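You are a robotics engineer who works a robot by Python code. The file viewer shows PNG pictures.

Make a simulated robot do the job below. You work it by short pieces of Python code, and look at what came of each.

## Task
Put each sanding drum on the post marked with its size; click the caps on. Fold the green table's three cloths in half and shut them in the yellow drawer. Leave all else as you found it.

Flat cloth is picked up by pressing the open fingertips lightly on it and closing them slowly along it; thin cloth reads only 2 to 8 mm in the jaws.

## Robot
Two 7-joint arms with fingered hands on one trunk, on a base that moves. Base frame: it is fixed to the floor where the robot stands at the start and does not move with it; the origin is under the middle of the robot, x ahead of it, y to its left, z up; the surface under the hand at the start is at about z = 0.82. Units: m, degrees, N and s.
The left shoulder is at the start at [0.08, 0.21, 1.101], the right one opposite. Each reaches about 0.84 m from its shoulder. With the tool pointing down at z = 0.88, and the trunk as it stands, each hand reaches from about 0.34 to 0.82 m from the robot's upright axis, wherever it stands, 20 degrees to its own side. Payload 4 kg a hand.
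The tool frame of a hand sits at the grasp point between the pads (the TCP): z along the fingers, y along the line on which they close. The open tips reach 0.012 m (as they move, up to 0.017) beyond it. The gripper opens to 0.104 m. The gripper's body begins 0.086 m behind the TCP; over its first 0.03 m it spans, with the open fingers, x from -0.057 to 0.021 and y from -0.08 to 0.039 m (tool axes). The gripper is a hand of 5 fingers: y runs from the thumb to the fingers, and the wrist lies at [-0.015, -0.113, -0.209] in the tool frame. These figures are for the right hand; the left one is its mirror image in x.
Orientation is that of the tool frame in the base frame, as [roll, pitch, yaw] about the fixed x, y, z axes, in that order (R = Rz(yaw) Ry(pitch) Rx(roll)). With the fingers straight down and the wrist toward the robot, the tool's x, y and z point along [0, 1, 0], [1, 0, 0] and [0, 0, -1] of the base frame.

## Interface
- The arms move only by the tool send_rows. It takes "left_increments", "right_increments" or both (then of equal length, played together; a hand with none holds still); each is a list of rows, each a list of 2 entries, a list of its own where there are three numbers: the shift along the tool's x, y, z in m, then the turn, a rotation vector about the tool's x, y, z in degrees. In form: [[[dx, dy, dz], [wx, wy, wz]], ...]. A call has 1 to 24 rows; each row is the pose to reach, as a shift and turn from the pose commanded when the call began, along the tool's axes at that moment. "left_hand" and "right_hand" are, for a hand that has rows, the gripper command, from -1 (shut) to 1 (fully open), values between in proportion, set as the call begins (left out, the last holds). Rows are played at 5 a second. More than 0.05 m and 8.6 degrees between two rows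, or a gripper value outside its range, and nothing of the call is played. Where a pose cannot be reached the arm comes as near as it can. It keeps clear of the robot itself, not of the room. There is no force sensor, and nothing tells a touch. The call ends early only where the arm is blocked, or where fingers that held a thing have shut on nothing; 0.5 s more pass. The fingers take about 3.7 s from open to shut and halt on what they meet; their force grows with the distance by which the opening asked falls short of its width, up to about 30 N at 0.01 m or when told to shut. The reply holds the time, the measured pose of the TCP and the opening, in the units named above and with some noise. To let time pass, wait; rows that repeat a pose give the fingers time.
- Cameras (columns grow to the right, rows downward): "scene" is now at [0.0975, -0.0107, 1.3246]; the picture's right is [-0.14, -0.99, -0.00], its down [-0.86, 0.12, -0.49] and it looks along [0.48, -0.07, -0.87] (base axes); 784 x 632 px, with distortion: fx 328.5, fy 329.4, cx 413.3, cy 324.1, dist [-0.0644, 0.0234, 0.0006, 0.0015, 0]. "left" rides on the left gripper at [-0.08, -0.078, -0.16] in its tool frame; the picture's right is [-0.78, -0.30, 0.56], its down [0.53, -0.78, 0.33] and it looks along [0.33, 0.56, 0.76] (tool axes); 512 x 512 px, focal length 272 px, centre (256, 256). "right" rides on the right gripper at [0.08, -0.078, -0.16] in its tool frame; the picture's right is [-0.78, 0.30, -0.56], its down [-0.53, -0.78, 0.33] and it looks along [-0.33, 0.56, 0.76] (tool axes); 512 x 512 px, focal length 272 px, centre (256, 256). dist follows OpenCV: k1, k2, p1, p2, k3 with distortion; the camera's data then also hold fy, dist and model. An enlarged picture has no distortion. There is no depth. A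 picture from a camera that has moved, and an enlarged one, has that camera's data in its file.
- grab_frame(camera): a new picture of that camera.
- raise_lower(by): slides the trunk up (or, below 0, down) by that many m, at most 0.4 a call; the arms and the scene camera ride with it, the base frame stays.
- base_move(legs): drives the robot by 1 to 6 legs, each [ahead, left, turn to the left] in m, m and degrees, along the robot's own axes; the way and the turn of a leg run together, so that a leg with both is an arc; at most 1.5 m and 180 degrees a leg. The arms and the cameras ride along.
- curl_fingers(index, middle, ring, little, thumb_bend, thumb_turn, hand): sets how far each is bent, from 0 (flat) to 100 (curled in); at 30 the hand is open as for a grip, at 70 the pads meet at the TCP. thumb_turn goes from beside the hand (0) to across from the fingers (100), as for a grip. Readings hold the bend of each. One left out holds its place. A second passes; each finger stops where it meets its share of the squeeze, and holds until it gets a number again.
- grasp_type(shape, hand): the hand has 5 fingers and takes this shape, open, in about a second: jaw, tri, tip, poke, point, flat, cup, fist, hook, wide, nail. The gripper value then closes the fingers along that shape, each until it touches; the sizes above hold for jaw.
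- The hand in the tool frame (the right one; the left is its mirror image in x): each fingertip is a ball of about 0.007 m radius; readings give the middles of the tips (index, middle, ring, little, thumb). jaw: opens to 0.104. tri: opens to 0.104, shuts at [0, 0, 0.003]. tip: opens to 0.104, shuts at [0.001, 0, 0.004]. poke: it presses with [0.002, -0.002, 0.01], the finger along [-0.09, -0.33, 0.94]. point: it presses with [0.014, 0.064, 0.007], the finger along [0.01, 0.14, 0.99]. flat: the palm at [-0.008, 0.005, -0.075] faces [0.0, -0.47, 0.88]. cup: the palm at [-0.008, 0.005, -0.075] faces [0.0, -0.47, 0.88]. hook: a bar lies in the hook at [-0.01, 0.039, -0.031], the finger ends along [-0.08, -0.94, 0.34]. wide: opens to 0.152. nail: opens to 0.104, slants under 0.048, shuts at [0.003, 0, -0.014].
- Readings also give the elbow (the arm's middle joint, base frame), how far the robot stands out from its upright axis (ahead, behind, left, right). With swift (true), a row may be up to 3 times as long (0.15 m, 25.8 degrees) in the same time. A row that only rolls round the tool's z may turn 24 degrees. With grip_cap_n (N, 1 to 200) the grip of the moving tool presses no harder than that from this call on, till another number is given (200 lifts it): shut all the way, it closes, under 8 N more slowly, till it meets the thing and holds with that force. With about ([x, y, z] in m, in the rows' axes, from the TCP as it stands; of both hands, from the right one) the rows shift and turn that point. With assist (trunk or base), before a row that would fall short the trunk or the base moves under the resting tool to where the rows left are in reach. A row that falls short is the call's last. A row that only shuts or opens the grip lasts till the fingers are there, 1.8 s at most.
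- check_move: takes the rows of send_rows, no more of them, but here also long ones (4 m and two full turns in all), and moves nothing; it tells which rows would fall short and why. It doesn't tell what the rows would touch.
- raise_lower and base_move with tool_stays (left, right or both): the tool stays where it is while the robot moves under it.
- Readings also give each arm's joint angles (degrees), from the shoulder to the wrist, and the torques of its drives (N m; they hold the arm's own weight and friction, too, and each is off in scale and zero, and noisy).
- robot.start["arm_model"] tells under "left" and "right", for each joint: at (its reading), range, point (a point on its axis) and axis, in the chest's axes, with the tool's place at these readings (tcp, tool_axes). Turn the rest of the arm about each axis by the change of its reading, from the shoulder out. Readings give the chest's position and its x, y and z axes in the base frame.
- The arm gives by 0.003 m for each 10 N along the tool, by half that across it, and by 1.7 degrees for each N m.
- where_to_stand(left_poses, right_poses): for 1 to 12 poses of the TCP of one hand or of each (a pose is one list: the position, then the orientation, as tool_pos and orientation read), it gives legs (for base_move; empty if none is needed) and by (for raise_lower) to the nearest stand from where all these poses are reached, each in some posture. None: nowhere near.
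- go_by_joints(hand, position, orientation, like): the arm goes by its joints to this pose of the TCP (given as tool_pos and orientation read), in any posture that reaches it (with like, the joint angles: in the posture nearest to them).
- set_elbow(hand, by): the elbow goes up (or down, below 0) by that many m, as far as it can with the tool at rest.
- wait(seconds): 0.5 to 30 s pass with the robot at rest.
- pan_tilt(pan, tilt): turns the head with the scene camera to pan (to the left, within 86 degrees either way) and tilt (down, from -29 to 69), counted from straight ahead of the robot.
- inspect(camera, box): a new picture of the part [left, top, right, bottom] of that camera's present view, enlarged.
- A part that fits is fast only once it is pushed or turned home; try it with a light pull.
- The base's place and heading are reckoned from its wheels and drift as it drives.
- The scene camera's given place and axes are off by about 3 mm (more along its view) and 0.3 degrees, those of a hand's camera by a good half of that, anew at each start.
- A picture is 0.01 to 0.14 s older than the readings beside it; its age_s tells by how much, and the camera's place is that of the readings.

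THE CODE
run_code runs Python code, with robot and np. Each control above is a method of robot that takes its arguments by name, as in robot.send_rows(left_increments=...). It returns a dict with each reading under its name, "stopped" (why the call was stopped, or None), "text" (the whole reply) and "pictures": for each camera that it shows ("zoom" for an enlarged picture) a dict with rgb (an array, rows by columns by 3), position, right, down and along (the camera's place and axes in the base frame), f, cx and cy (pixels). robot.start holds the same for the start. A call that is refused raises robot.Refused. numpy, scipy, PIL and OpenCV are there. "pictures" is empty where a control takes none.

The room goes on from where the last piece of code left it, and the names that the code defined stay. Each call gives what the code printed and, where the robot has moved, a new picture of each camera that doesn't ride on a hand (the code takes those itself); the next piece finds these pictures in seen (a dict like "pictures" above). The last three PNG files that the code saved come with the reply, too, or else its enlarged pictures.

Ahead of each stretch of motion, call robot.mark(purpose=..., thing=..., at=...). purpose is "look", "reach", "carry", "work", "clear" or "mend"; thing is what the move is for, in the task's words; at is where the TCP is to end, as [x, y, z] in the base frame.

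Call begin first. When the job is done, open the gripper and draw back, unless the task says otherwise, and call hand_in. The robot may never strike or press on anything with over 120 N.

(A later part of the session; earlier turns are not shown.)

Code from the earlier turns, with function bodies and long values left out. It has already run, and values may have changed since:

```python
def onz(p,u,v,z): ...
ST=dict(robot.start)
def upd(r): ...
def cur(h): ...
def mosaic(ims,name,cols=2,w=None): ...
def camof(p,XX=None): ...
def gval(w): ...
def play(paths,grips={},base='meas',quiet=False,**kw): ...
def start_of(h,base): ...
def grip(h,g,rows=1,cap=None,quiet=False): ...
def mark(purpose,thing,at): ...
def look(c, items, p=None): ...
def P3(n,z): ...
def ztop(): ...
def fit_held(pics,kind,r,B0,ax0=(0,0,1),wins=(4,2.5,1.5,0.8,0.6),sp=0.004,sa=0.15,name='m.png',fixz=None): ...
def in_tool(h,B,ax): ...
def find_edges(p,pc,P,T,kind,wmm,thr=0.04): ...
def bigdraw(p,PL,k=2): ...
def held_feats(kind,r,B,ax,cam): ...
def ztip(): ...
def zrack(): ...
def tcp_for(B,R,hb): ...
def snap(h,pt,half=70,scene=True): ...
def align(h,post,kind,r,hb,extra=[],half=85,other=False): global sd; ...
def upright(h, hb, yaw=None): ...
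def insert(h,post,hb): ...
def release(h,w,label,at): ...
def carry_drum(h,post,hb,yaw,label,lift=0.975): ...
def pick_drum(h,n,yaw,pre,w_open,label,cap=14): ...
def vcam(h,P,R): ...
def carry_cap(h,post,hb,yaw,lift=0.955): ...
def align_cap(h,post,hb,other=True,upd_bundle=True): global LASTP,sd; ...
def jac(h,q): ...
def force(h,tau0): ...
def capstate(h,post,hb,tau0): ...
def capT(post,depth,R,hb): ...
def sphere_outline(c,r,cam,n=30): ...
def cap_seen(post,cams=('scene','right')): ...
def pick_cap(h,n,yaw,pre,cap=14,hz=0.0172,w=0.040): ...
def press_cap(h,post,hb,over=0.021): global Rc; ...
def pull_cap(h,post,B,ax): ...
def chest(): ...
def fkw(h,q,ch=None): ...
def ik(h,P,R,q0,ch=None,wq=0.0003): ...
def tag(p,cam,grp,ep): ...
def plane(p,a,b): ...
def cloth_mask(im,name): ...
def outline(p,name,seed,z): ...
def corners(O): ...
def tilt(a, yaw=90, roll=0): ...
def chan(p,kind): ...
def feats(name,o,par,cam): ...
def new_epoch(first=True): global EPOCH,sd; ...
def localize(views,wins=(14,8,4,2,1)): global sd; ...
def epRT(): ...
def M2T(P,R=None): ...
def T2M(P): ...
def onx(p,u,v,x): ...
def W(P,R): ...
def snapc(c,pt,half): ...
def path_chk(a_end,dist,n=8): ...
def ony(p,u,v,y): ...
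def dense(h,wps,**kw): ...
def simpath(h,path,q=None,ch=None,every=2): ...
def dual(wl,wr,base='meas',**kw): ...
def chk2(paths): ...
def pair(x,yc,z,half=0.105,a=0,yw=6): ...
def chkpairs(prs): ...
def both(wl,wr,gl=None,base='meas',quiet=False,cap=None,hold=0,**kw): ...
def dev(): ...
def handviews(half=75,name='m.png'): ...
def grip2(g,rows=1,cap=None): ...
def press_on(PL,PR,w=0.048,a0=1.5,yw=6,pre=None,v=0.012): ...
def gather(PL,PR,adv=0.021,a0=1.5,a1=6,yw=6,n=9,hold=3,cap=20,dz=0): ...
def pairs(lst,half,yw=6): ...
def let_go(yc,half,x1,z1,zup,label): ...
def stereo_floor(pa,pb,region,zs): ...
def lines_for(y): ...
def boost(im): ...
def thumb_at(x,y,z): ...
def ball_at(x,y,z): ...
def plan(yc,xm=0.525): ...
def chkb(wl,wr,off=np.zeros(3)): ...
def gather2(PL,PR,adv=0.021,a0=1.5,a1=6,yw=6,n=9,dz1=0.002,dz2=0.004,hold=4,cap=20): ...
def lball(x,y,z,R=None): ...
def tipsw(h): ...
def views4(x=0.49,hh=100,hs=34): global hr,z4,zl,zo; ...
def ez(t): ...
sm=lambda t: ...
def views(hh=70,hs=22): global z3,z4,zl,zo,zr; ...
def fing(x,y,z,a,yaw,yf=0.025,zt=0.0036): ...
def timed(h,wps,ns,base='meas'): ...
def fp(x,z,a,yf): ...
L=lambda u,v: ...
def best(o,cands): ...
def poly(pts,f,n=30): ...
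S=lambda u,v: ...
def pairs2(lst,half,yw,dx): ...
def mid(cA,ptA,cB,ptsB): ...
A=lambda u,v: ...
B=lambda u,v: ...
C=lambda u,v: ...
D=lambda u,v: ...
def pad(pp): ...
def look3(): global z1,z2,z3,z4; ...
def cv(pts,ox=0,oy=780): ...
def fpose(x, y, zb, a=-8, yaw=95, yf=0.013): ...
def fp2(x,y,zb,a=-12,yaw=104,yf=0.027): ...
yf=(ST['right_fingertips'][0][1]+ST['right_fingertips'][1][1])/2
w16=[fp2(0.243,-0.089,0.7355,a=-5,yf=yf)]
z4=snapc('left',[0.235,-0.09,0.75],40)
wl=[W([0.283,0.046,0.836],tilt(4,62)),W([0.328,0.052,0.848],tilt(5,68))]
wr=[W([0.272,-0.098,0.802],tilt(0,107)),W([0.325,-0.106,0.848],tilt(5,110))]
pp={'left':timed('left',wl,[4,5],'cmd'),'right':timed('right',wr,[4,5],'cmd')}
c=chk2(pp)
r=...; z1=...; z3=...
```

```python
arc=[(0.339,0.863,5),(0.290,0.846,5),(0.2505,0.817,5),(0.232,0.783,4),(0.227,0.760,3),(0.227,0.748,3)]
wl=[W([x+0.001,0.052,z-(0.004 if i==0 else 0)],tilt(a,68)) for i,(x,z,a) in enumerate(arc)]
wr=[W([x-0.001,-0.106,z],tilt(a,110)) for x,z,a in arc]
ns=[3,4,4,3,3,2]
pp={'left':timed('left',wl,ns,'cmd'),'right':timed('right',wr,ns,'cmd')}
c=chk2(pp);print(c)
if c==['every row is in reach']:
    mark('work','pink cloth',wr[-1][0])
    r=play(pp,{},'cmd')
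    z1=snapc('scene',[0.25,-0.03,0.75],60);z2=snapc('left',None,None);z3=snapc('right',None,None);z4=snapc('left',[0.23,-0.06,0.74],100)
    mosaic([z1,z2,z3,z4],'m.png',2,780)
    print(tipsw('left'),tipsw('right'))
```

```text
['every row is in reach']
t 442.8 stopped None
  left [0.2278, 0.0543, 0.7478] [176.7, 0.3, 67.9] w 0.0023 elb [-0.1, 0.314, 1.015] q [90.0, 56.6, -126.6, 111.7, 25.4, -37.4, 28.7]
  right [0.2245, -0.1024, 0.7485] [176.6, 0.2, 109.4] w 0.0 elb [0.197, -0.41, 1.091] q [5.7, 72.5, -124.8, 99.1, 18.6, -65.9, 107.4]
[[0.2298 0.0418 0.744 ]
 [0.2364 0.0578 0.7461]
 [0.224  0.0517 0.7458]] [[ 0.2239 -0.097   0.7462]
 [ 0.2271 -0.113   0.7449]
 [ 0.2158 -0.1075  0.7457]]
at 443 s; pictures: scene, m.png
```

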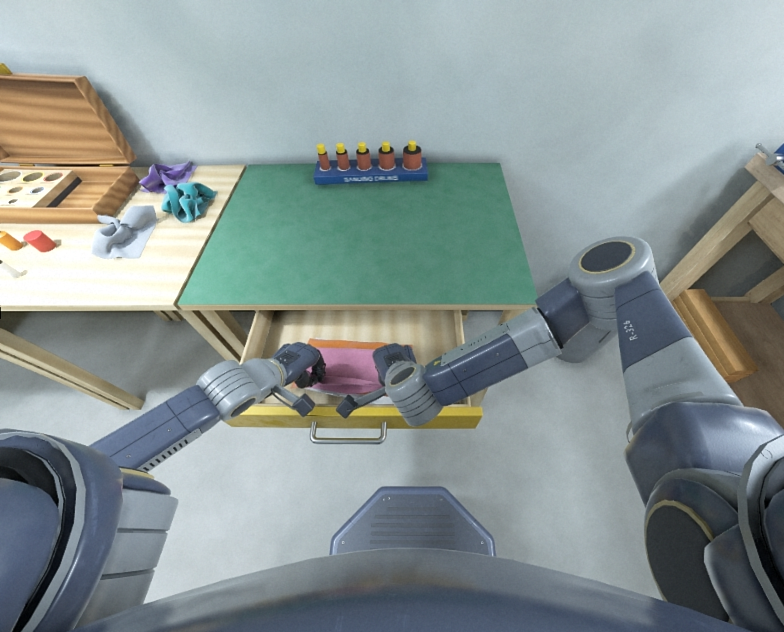

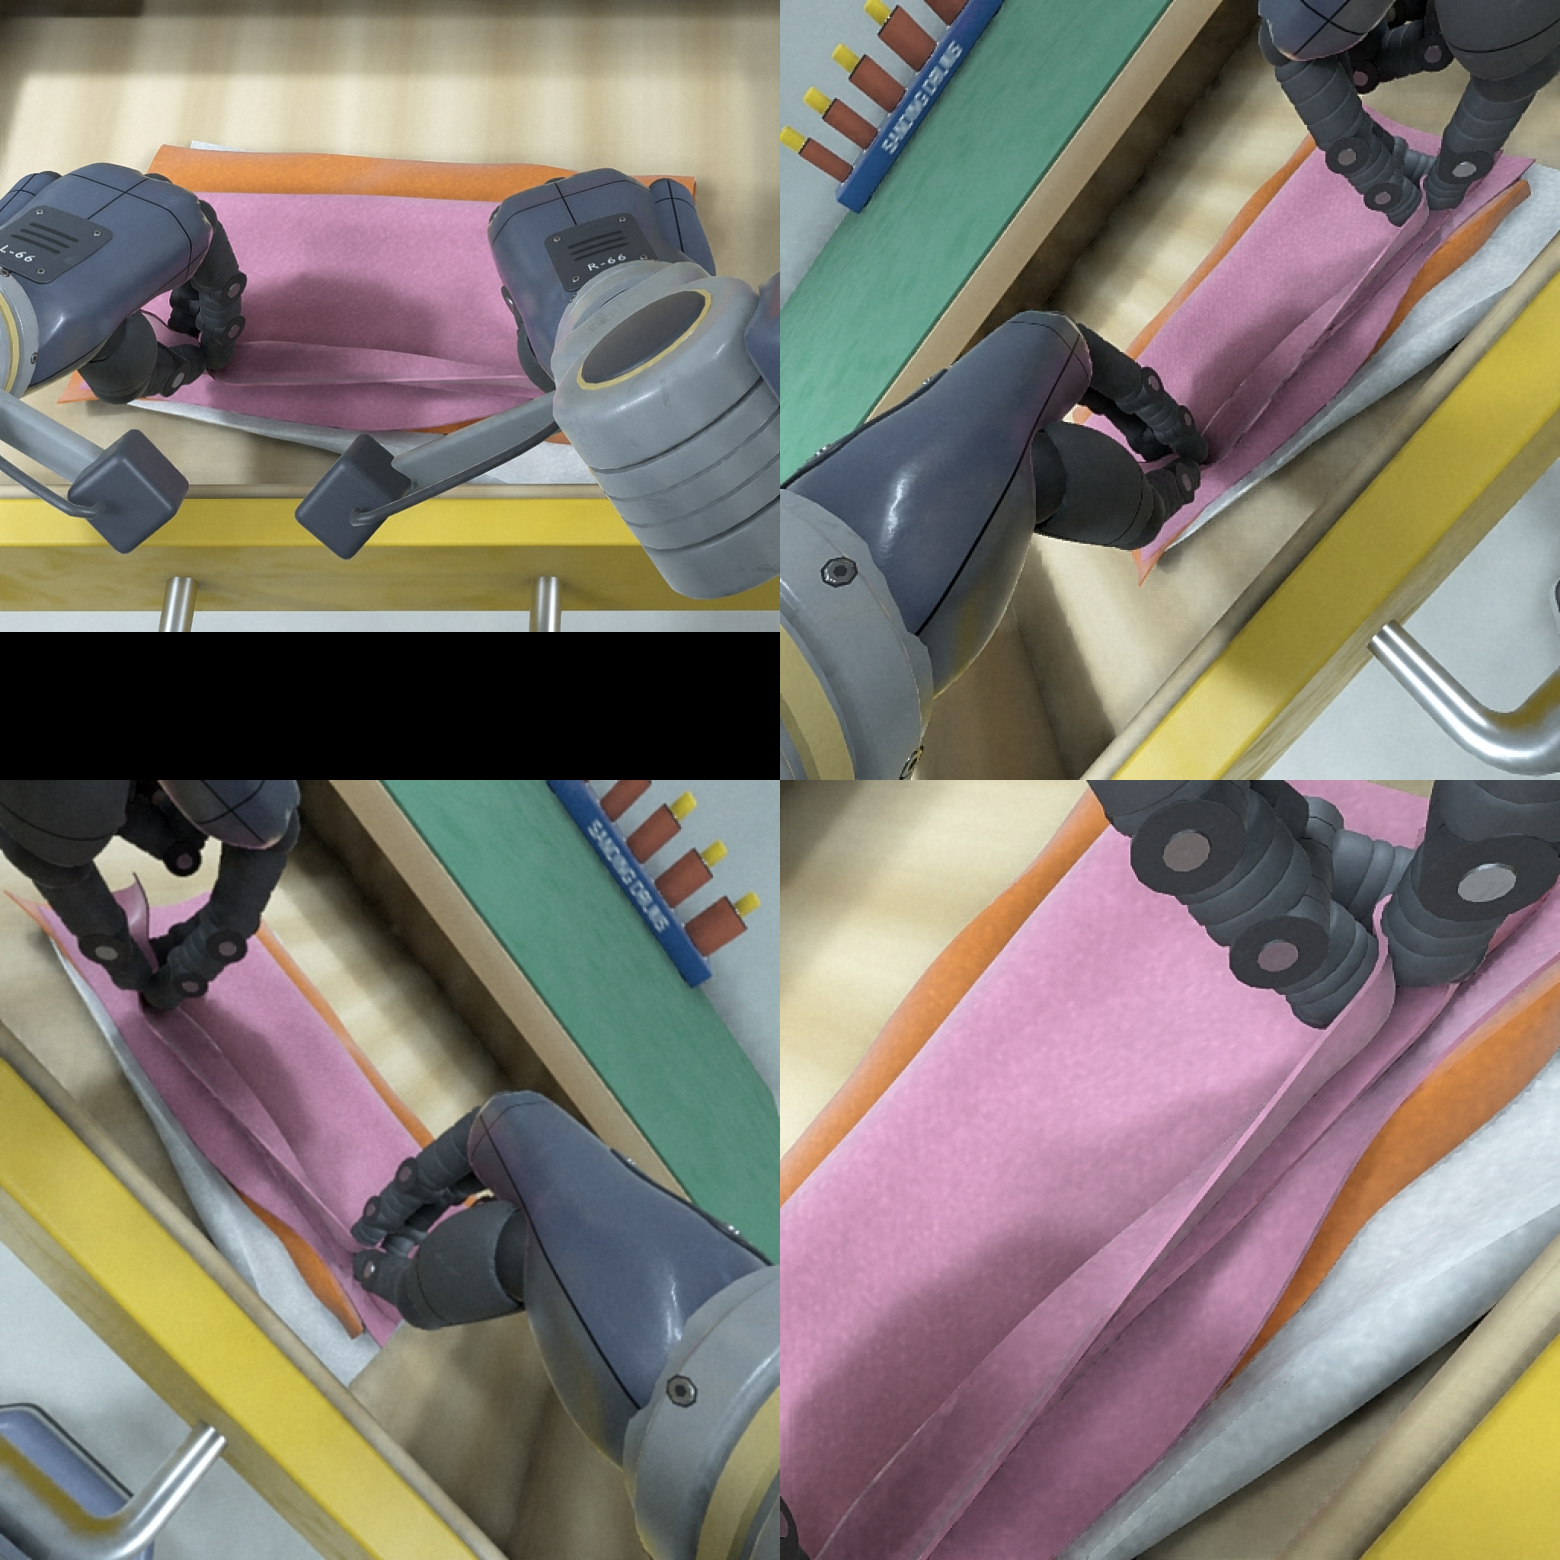

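```python
c1,c2,c3,c4=[camof(z) for z in (z1,z2,z3,z4)]
print('fold',[onz(*A(*p),0.74).round(3) for p in [(200,193),(350,196),(490,205)]],[onz(*B(*p),0.74).round(3) for p in [(1130,365),(1220,262),(1312,160)]])
print('orange fold',[onz(*A(*p),0.728).round(3) for p in [(162,146),(400,161),(696,178)]])
print('edge',[onz(*A(*p),0.752).round(3) for p in [(250,343),(330,345),(420,357),(510,374)]])
print('nose',[onz(*A(*p),0.737).round(3) for p in [(230,384),(330,384),(420,387),(510,393)]])
print('bottom',[onz(*A(*p),0.734).round(3) for p in [(200,403),(300,421),(380,430),(470,423)]],onz(*B(1143,565),0.735).round(3),onz(*B(1535,160),0.731).round(3))
z5=snapc('right',[0.23,0.0,0.745],70);z6=snapc('right',[0.225,0.085,0.76],40);z7=snapc('left',[0.225,-0.14,0.745],40)
mosaic([z5,z6,z7],'m.png',2,780)
```

```text
fold [array([0.308, 0.064, 0.74 ]), array([ 0.307, -0.003,  0.74 ]), array([ 0.302, -0.065,  0.74 ])] [array([0.307, 0.036, 0.74 ]), array([ 0.301, -0.043,  0.74 ]), array([ 0.294, -0.115,  0.74 ])]
orange fold [array([0.34 , 0.09 , 0.728]), array([ 0.332, -0.021,  0.728]), array([ 0.323, -0.157,  0.728])]
edge [array([0.23 , 0.028, 0.752]), array([ 0.229, -0.005,  0.752]), array([ 0.224, -0.043,  0.752]), array([ 0.216, -0.081,  0.752])]
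nose [array([0.218, 0.038, 0.737]), array([ 0.218, -0.004,  0.737]), array([ 0.217, -0.042,  0.737]), array([ 0.214, -0.08 ,  0.737])]
bottom [array([0.211, 0.05 , 0.734]), array([0.203, 0.007, 0.734]), array([ 0.199, -0.026,  0.734]), array([ 0.202, -0.063,  0.734])] [0.216 0.101 0.735] [ 0.2   -0.139  0.731]
at 443 s; pictures: m.png
```

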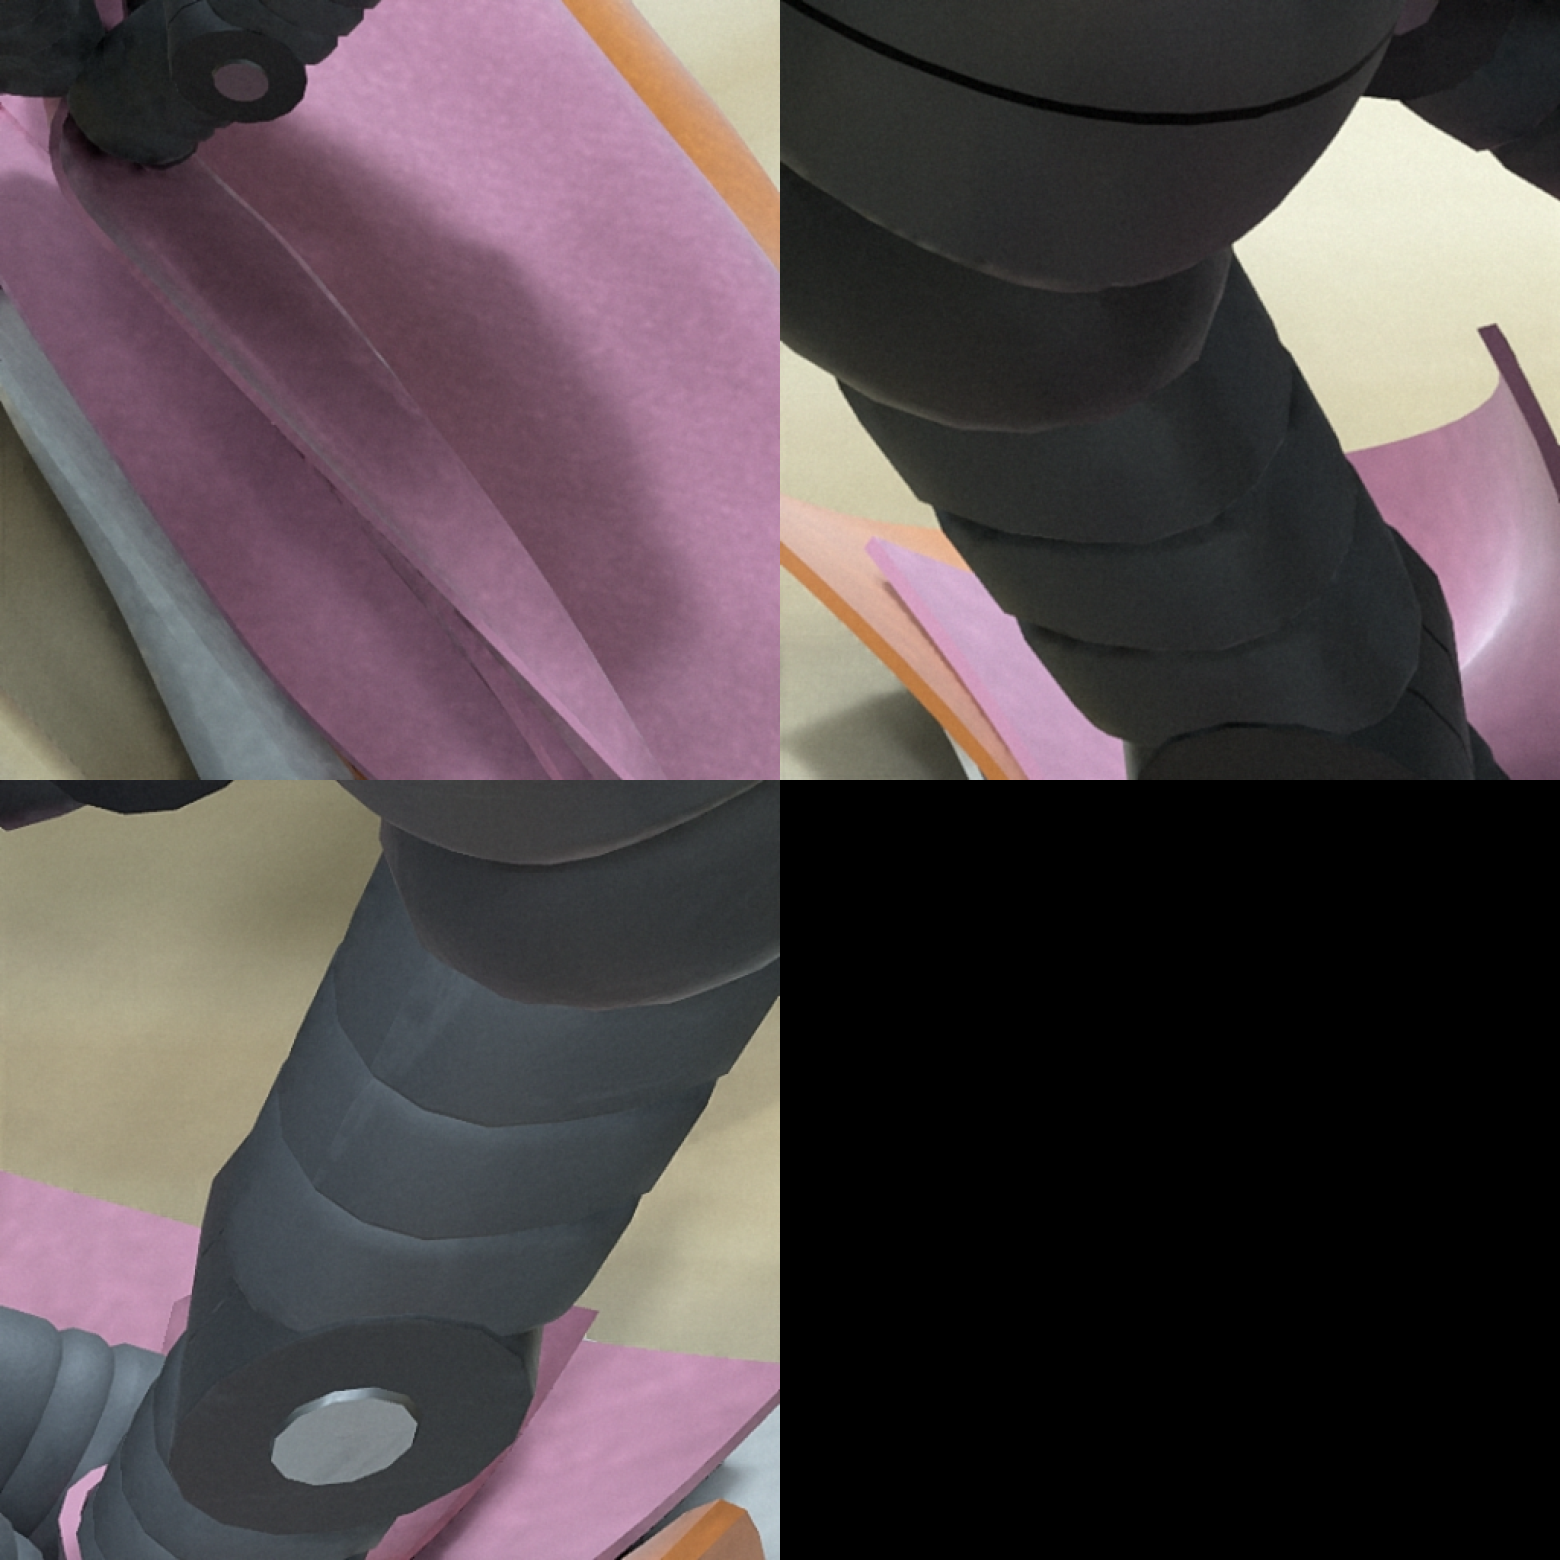

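```python
def arcs(arc,dxl=0.002):
    return [W([x+dxl,0.053,z],tilt(a,68)) for x,z,a in arc],[W([x-dxl*0.5,-0.105,z],tilt(a,110)) for x,z,a in arc]
wl,wr=arcs([(0.245,0.80,4),(0.298,0.848,5),(0.345,0.863,5)]);ns=[4,4,4]
pp={'left':timed('left',wl,ns,'cmd'),'right':timed('right',wr,ns,'cmd')}
c=chk2(pp);print(c)
if c==['every row is in reach']:
    mark('mend','pink cloth',wr[-1][0])
    r=play(pp,{},'cmd')
    z1=snapc('scene',[0.27,-0.03,0.78],60);z2=snapc('left',None,None);z3=snapc('right',None,None)
    mosaic([z1,z2,z3],'m.png',2,780)
```

```text
['every row is in reach']
t 445.6 stopped None
  left [0.3468, 0.0552, 0.8631] [174.8, -0.1, 67.8] w 0.0023 elb [0.013, 0.328, 1.084] q [66.3, 72.6, -100.5, 104.2, 52.7, -45.2, 26.6]
  right [0.3427, -0.1027, 0.8642] [174.8, 0.0, 109.7] w 0.0 elb [0.202, -0.438, 1.181] q [10.7, 90.4, -113.1, 93.0, 42.2, -54.7, 86.4]
at 446 s; pictures: scene, m.png
```

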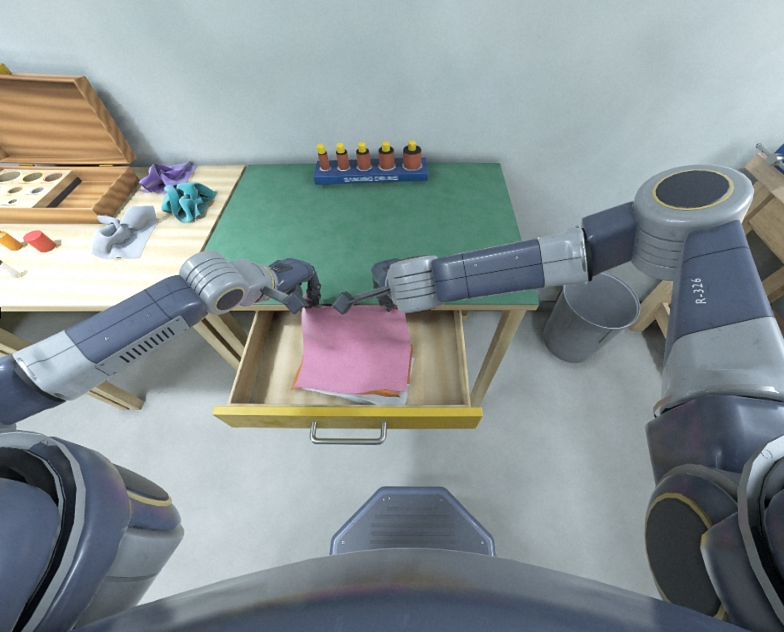

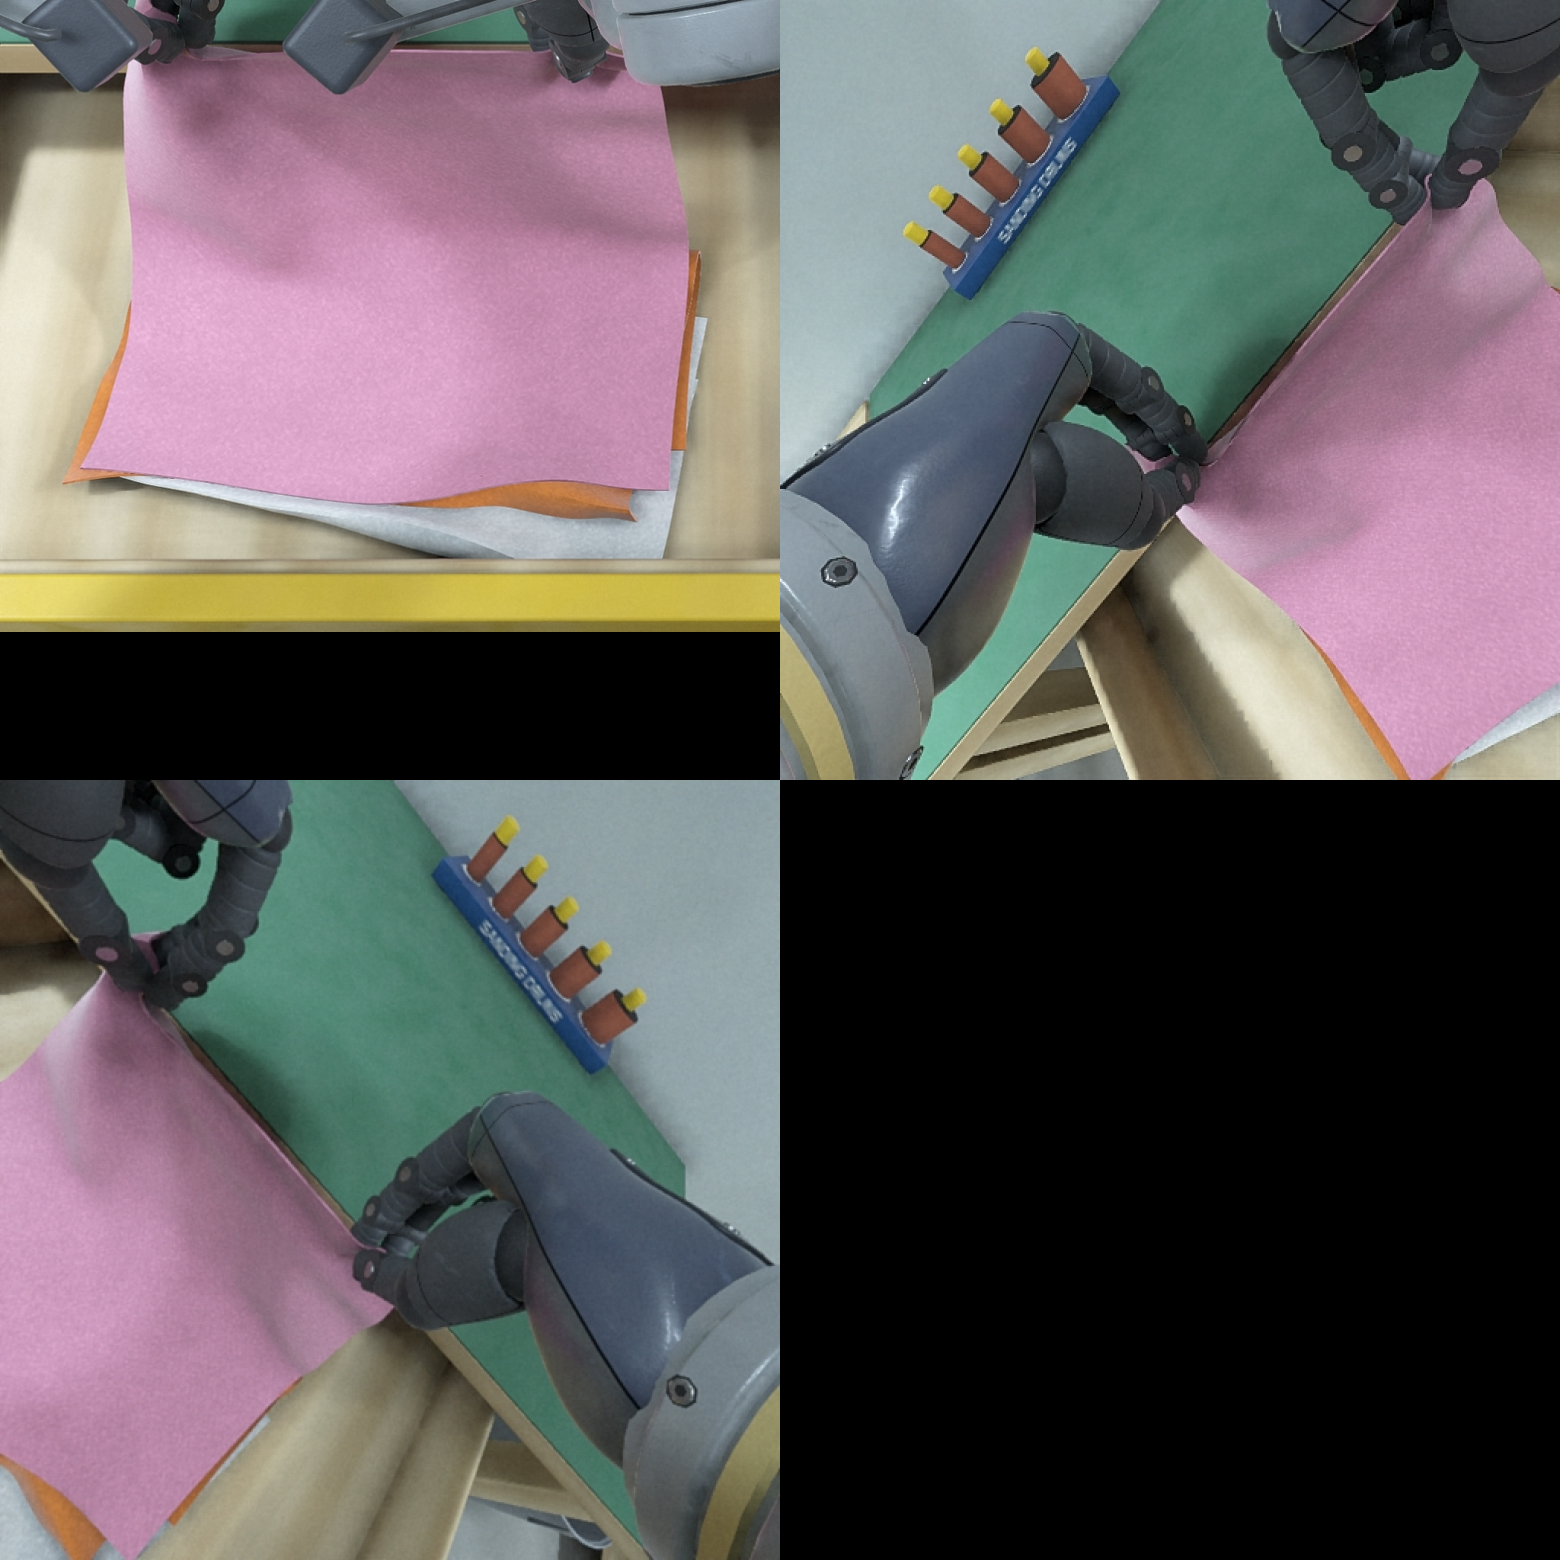

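```python
wl,wr=arcs([(0.342,0.838,5),(0.305,0.803,5),(0.269,0.774,4),(0.243,0.755,3)]);ns=[3,4,4,4]
pp={'left':timed('left',wl,ns,'cmd'),'right':timed('right',wr,ns,'cmd')}
c=chk2(pp);print(c)
if c==['every row is in reach']:
    mark('work','pink cloth',wr[-1][0])
    r=play(pp,{},'cmd')
    z1=snapc('scene',[0.25,-0.03,0.75],60);z2=snapc('left',None,None);z3=snapc('right',None,None);z4=snapc('left',[0.24,-0.06,0.74],100)
    mosaic([z1,z2,z3,z4],'m.png',2,780)
    print(tipsw('left'),tipsw('right'))
```

```text
['every row is in reach']
t 449.4 stopped None
  left [0.2448, 0.0559, 0.7549] [176.7, 0.1, 67.9] w 0.0023 elb [-0.085, 0.315, 1.015] q [86.5, 57.0, -122.7, 110.4, 28.4, -38.8, 27.9]
  right [0.2401, -0.1018, 0.7549] [177.0, -0.1, 109.5] w 0.0 elb [0.196, -0.418, 1.093] q [7.3, 73.2, -122.7, 97.9, 20.7, -63.7, 103.5]
[[0.2468 0.0435 0.7511]
 [0.2534 0.0595 0.7532]
 [0.241  0.0534 0.7529]] [[ 0.2395 -0.0963  0.7527]
 [ 0.2427 -0.1123  0.7512]
 [ 0.2314 -0.1068  0.7522]]
at 449 s; pictures: scene, m.png
```

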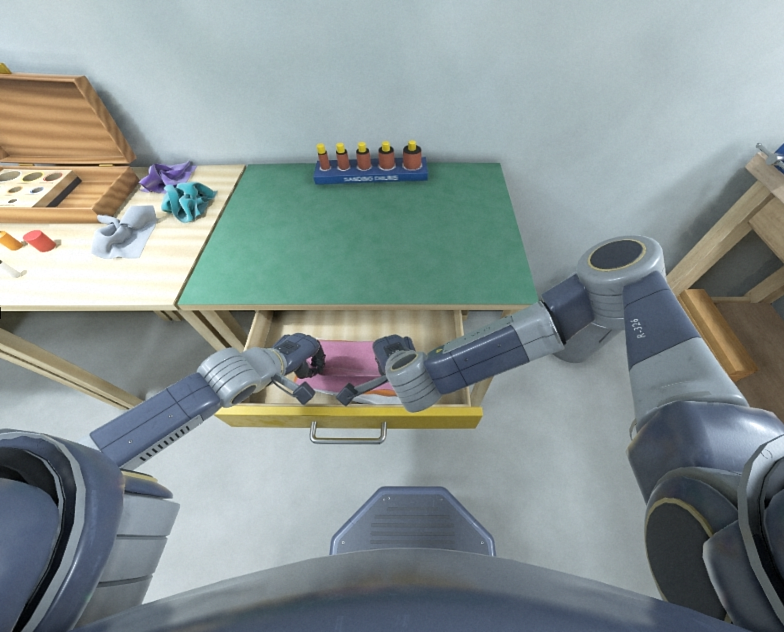

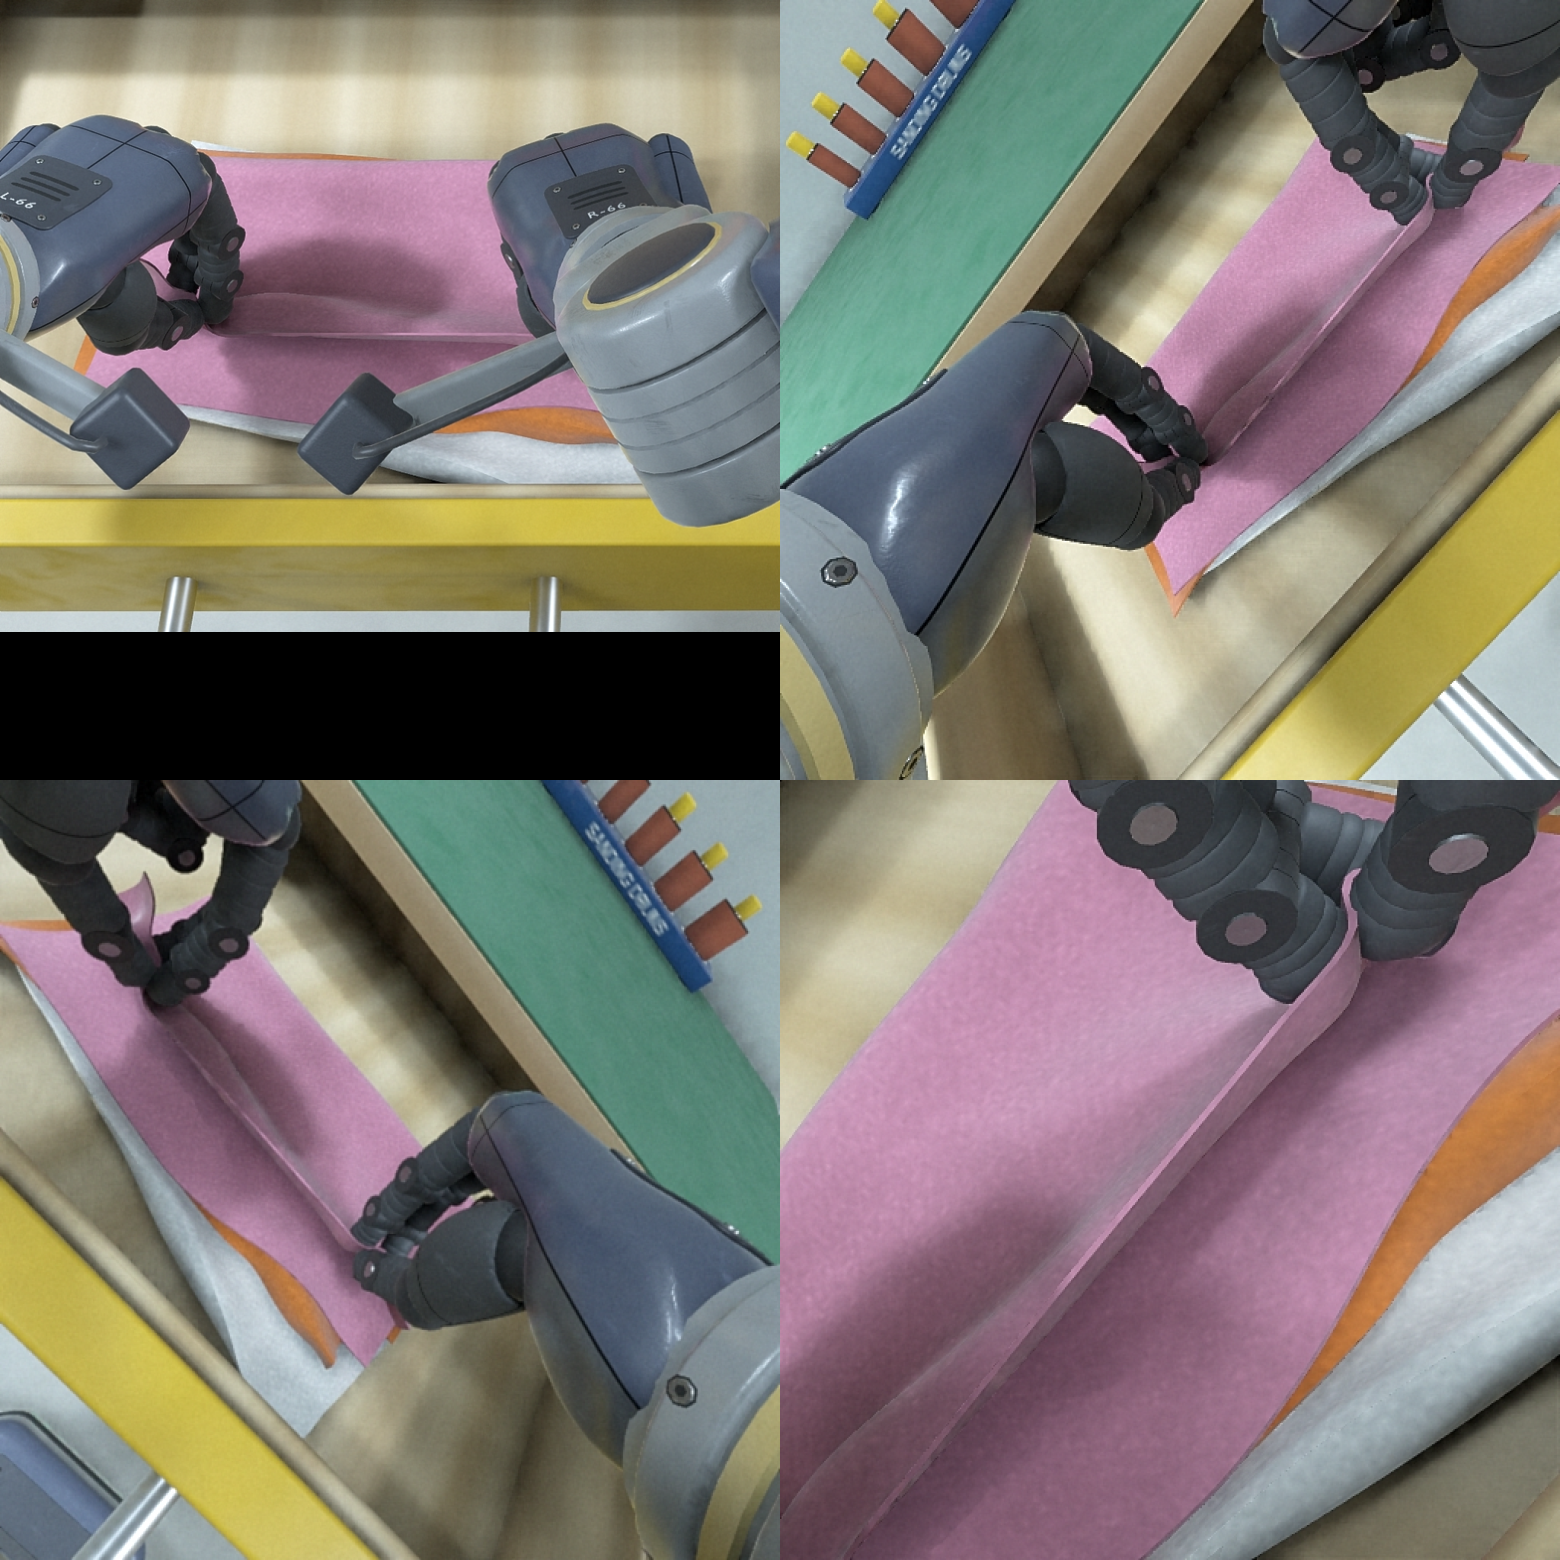

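```python
wl,wr=arcs([(0.234,0.750,2)]);
pp={'left':timed('left',wl,[3],'cmd'),'right':timed('right',wr,[3],'cmd')}
mark('work','pink cloth',wr[-1][0])
r=play(pp,{},'cmd')
mark('clear','pink cloth',wr[-1][0])
for h in('left','right'):
    r=upd(robot.curl_fingers(thumb_bend=50,hand=h));print(h,r['stopped'],ST[h+'_bend'],[ST[h+'_fingertips'][i] for i in(0,1,4)])
z1=snapc('scene',[0.25,-0.03,0.75],60);z2=snapc('left',None,None);z3=snapc('right',None,None);z4=snapc('left',[0.24,-0.06,0.74],100)
mosaic([z1,z2,z3,z4],'m.png',2,780)
print(tipsw('left'),tipsw('right'))
```

```text
t 450.2 stopped None
  left [0.2366, 0.0556, 0.75] [177.7, 0.0, 67.5] w 0.0023 elb [-0.0879, 0.316, 1.017] q [87.0, 57.1, -124.0, 110.6, 28.1, -39.0, 27.8]
  right [0.2317, -0.1014, 0.7505] [177.5, -0.2, 109.5] w 0.0 elb [0.197, -0.414, 1.092] q [6.6, 72.8, -123.5, 98.1, 20.5, -64.1, 104.8]
left None [74.0, 74.0, 100.0, 100.0, 58.0, 100.0] [[-0.0062, -0.0039, -0.0004], [0.0087, -0.0024, -0.0028], [0.005, -0.0334, 0.0035]]
right None [72.0, 74.0, 96.0, 98.0, 54.0, 100.0] [[0.0078, -0.0024, 0.0018], [-0.0086, -0.0055, 0.0012], [-0.004, -0.0357, 0.0041]]
[[0.2306 0.0486 0.7502]
 [0.2376 0.0618 0.7527]
 [0.2077 0.07   0.7452]] [[ 0.228  -0.0977  0.7488]
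 [ 0.2306 -0.1142  0.7492]
 [ 0.2008 -0.1201  0.745 ]]
at 452 s; pictures: scene, m.png
```

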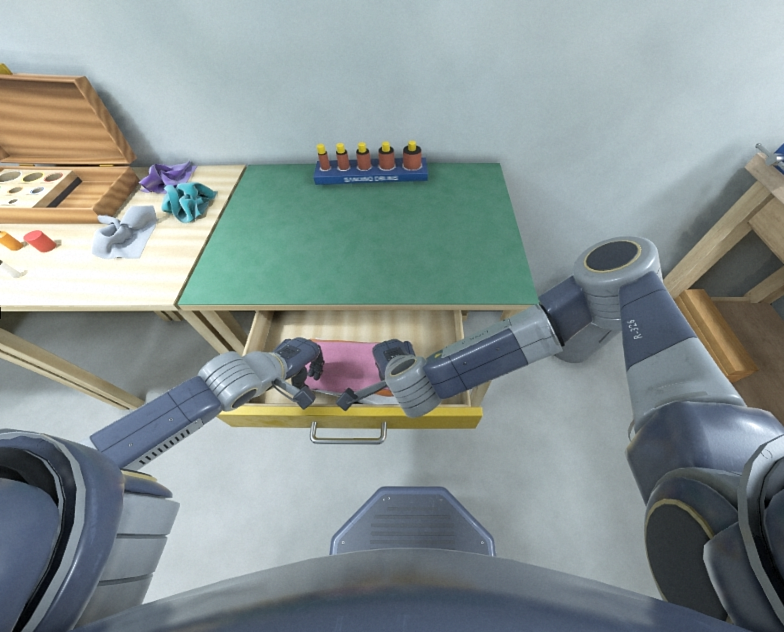

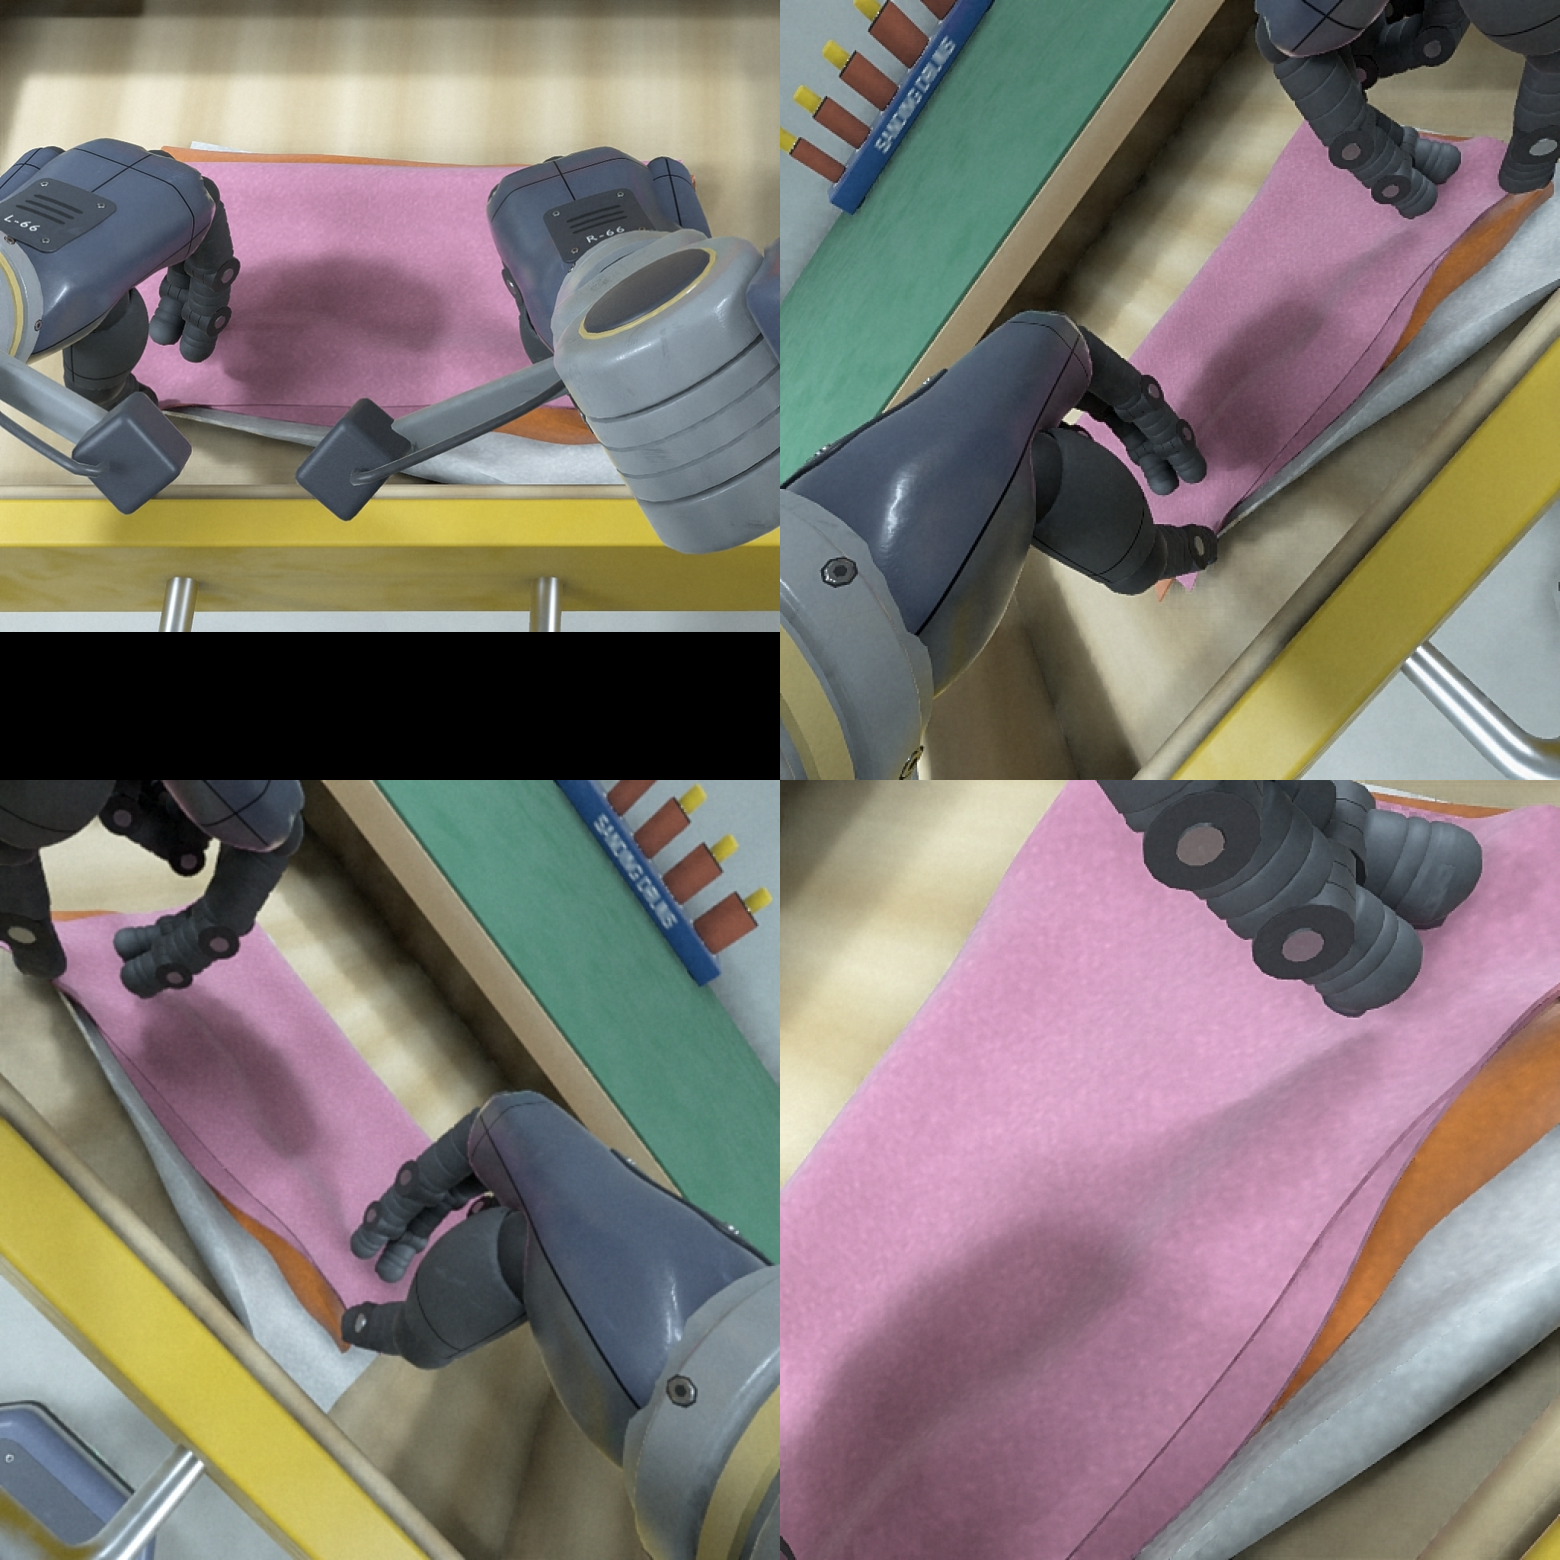

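```python
print(ST['robot x, y, heading'],ST['stands out'],ST['right_joint angles'],ST['left_joint angles'])
for y in (-0.03,-0.07):
  for a,yw in [(0,110),(10,110),(0,130),(15,130),(20,150),(-10,110)]:
    poses=[W([0.225,-0.105,0.83],tilt(2,110)),W([0.15,(y-0.1)/2,0.84],tilt(a,yw)),W([0.068,y,0.82],tilt(a,yw)),W([0.068,y,0.757],tilt(a,yw)),W([0.2,y,0.757],tilt(20,112)),W([0.33,y,0.757],tilt(35,105))]
    print(y,a,yw,[s[:170] for s in chk2({'right':poses})])
```

```text
[-0.1676, -0.1546, -0.4] [0.45, 0.27, 0.55, 0.32] [6.6, 72.8, -123.5, 98.2, 20.5, -64.1, 104.8] [87.0, 57.1, -124.0, 110.6, 28.1, -39.0, 27.7]
-0.03 0 110 ['every row is in reach']
-0.03 10 110 ['every row is in reach']
-0.03 0 130 ['every row is in reach']
-0.03 15 130 ['every row is in reach']
-0.03 20 150 ['every row is in reach']
-0.03 -10 110 ['every row is in reach']
-0.07 0 110 ['every row is in reach']
-0.07 10 110 ['every row is in reach']
-0.07 0 130 ['every row is in reach']
-0.07 15 130 ['every row is in reach']
-0.07 20 150 ['every row is in reach']
-0.07 -10 110 ['every row is in reach']
at 452 s; pictures: scene
```

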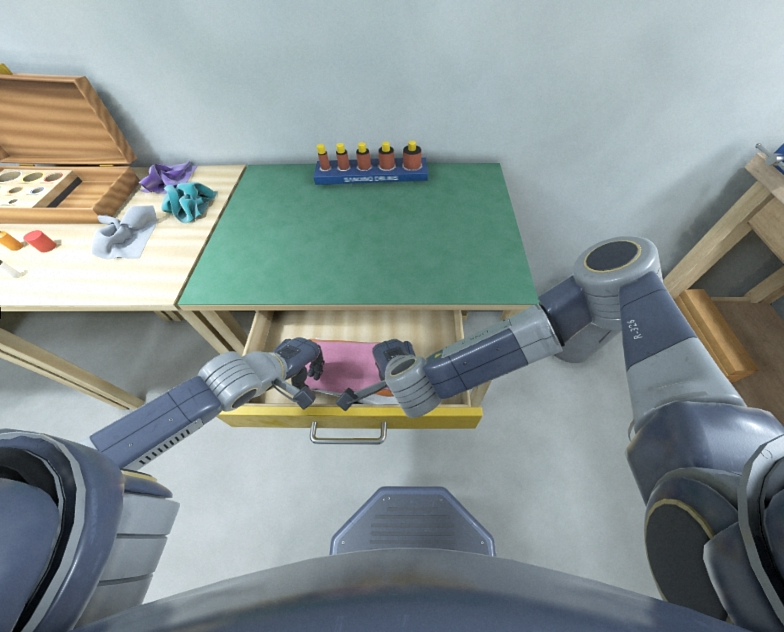

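```python
wl=[W([0.236,0.056,0.79],tilt(2,68)),W([0.235,0.11,0.87],tilt(5,68)),W([0.23,0.19,0.93],tilt(10,68))]
wr=[W([0.228,-0.104,0.79],tilt(2,110)),W([0.185,-0.085,0.832],tilt(3,110)),W([0.095,-0.05,0.828],tilt(5,108)),W([0.062,-0.035,0.79],tilt(6,107)),W([0.059,-0.032,0.743],tilt(7,106))]
pp=pad({'left':timed('left',wl,[3,4,6],'cmd'),'right':timed('right',wr,[3,3,4,3,4],'cmd')})
c=chk2(pp);print(c)
if c==['every row is in reach']:
    mark('reach','yellow drawer',wr[-1][0])
    r=play(pp,{'left':1},'cmd')
    z1=snapc('scene',[0.25,-0.03,0.74],60);z2=snapc('left',[0.26,-0.02,0.74],90);z3=snapc('right',None,None);z4=snapc('scene',[0.22,-0.14,0.73],20)
    mosaic([z1,z2,z3,z4],'m.png',2,780)
    print(tipsw('right'))
```

```text
['every row is in reach']
t 456.2 stopped None
  left [0.2302, 0.1935, 0.9294] [169.8, 0.0, 67.8] w 0.1022 elb [-0.185, 0.341, 1.185] q [105.9, 91.9, -104.3, 117.0, 100.2, -30.4, -20.3]
  right [0.058, -0.0276, 0.7423] [172.8, 0.2, 105.5] w 0.0195 elb [0.153, -0.254, 1.03] q [-28.3, 60.2, -118.4, 97.0, 18.8, -96.6, 128.3]
[[ 0.0543 -0.0244  0.7402]
 [ 0.0558 -0.041   0.7405]
 [ 0.0261 -0.0447  0.7338]]
at 456 s; pictures: scene, m.png
```

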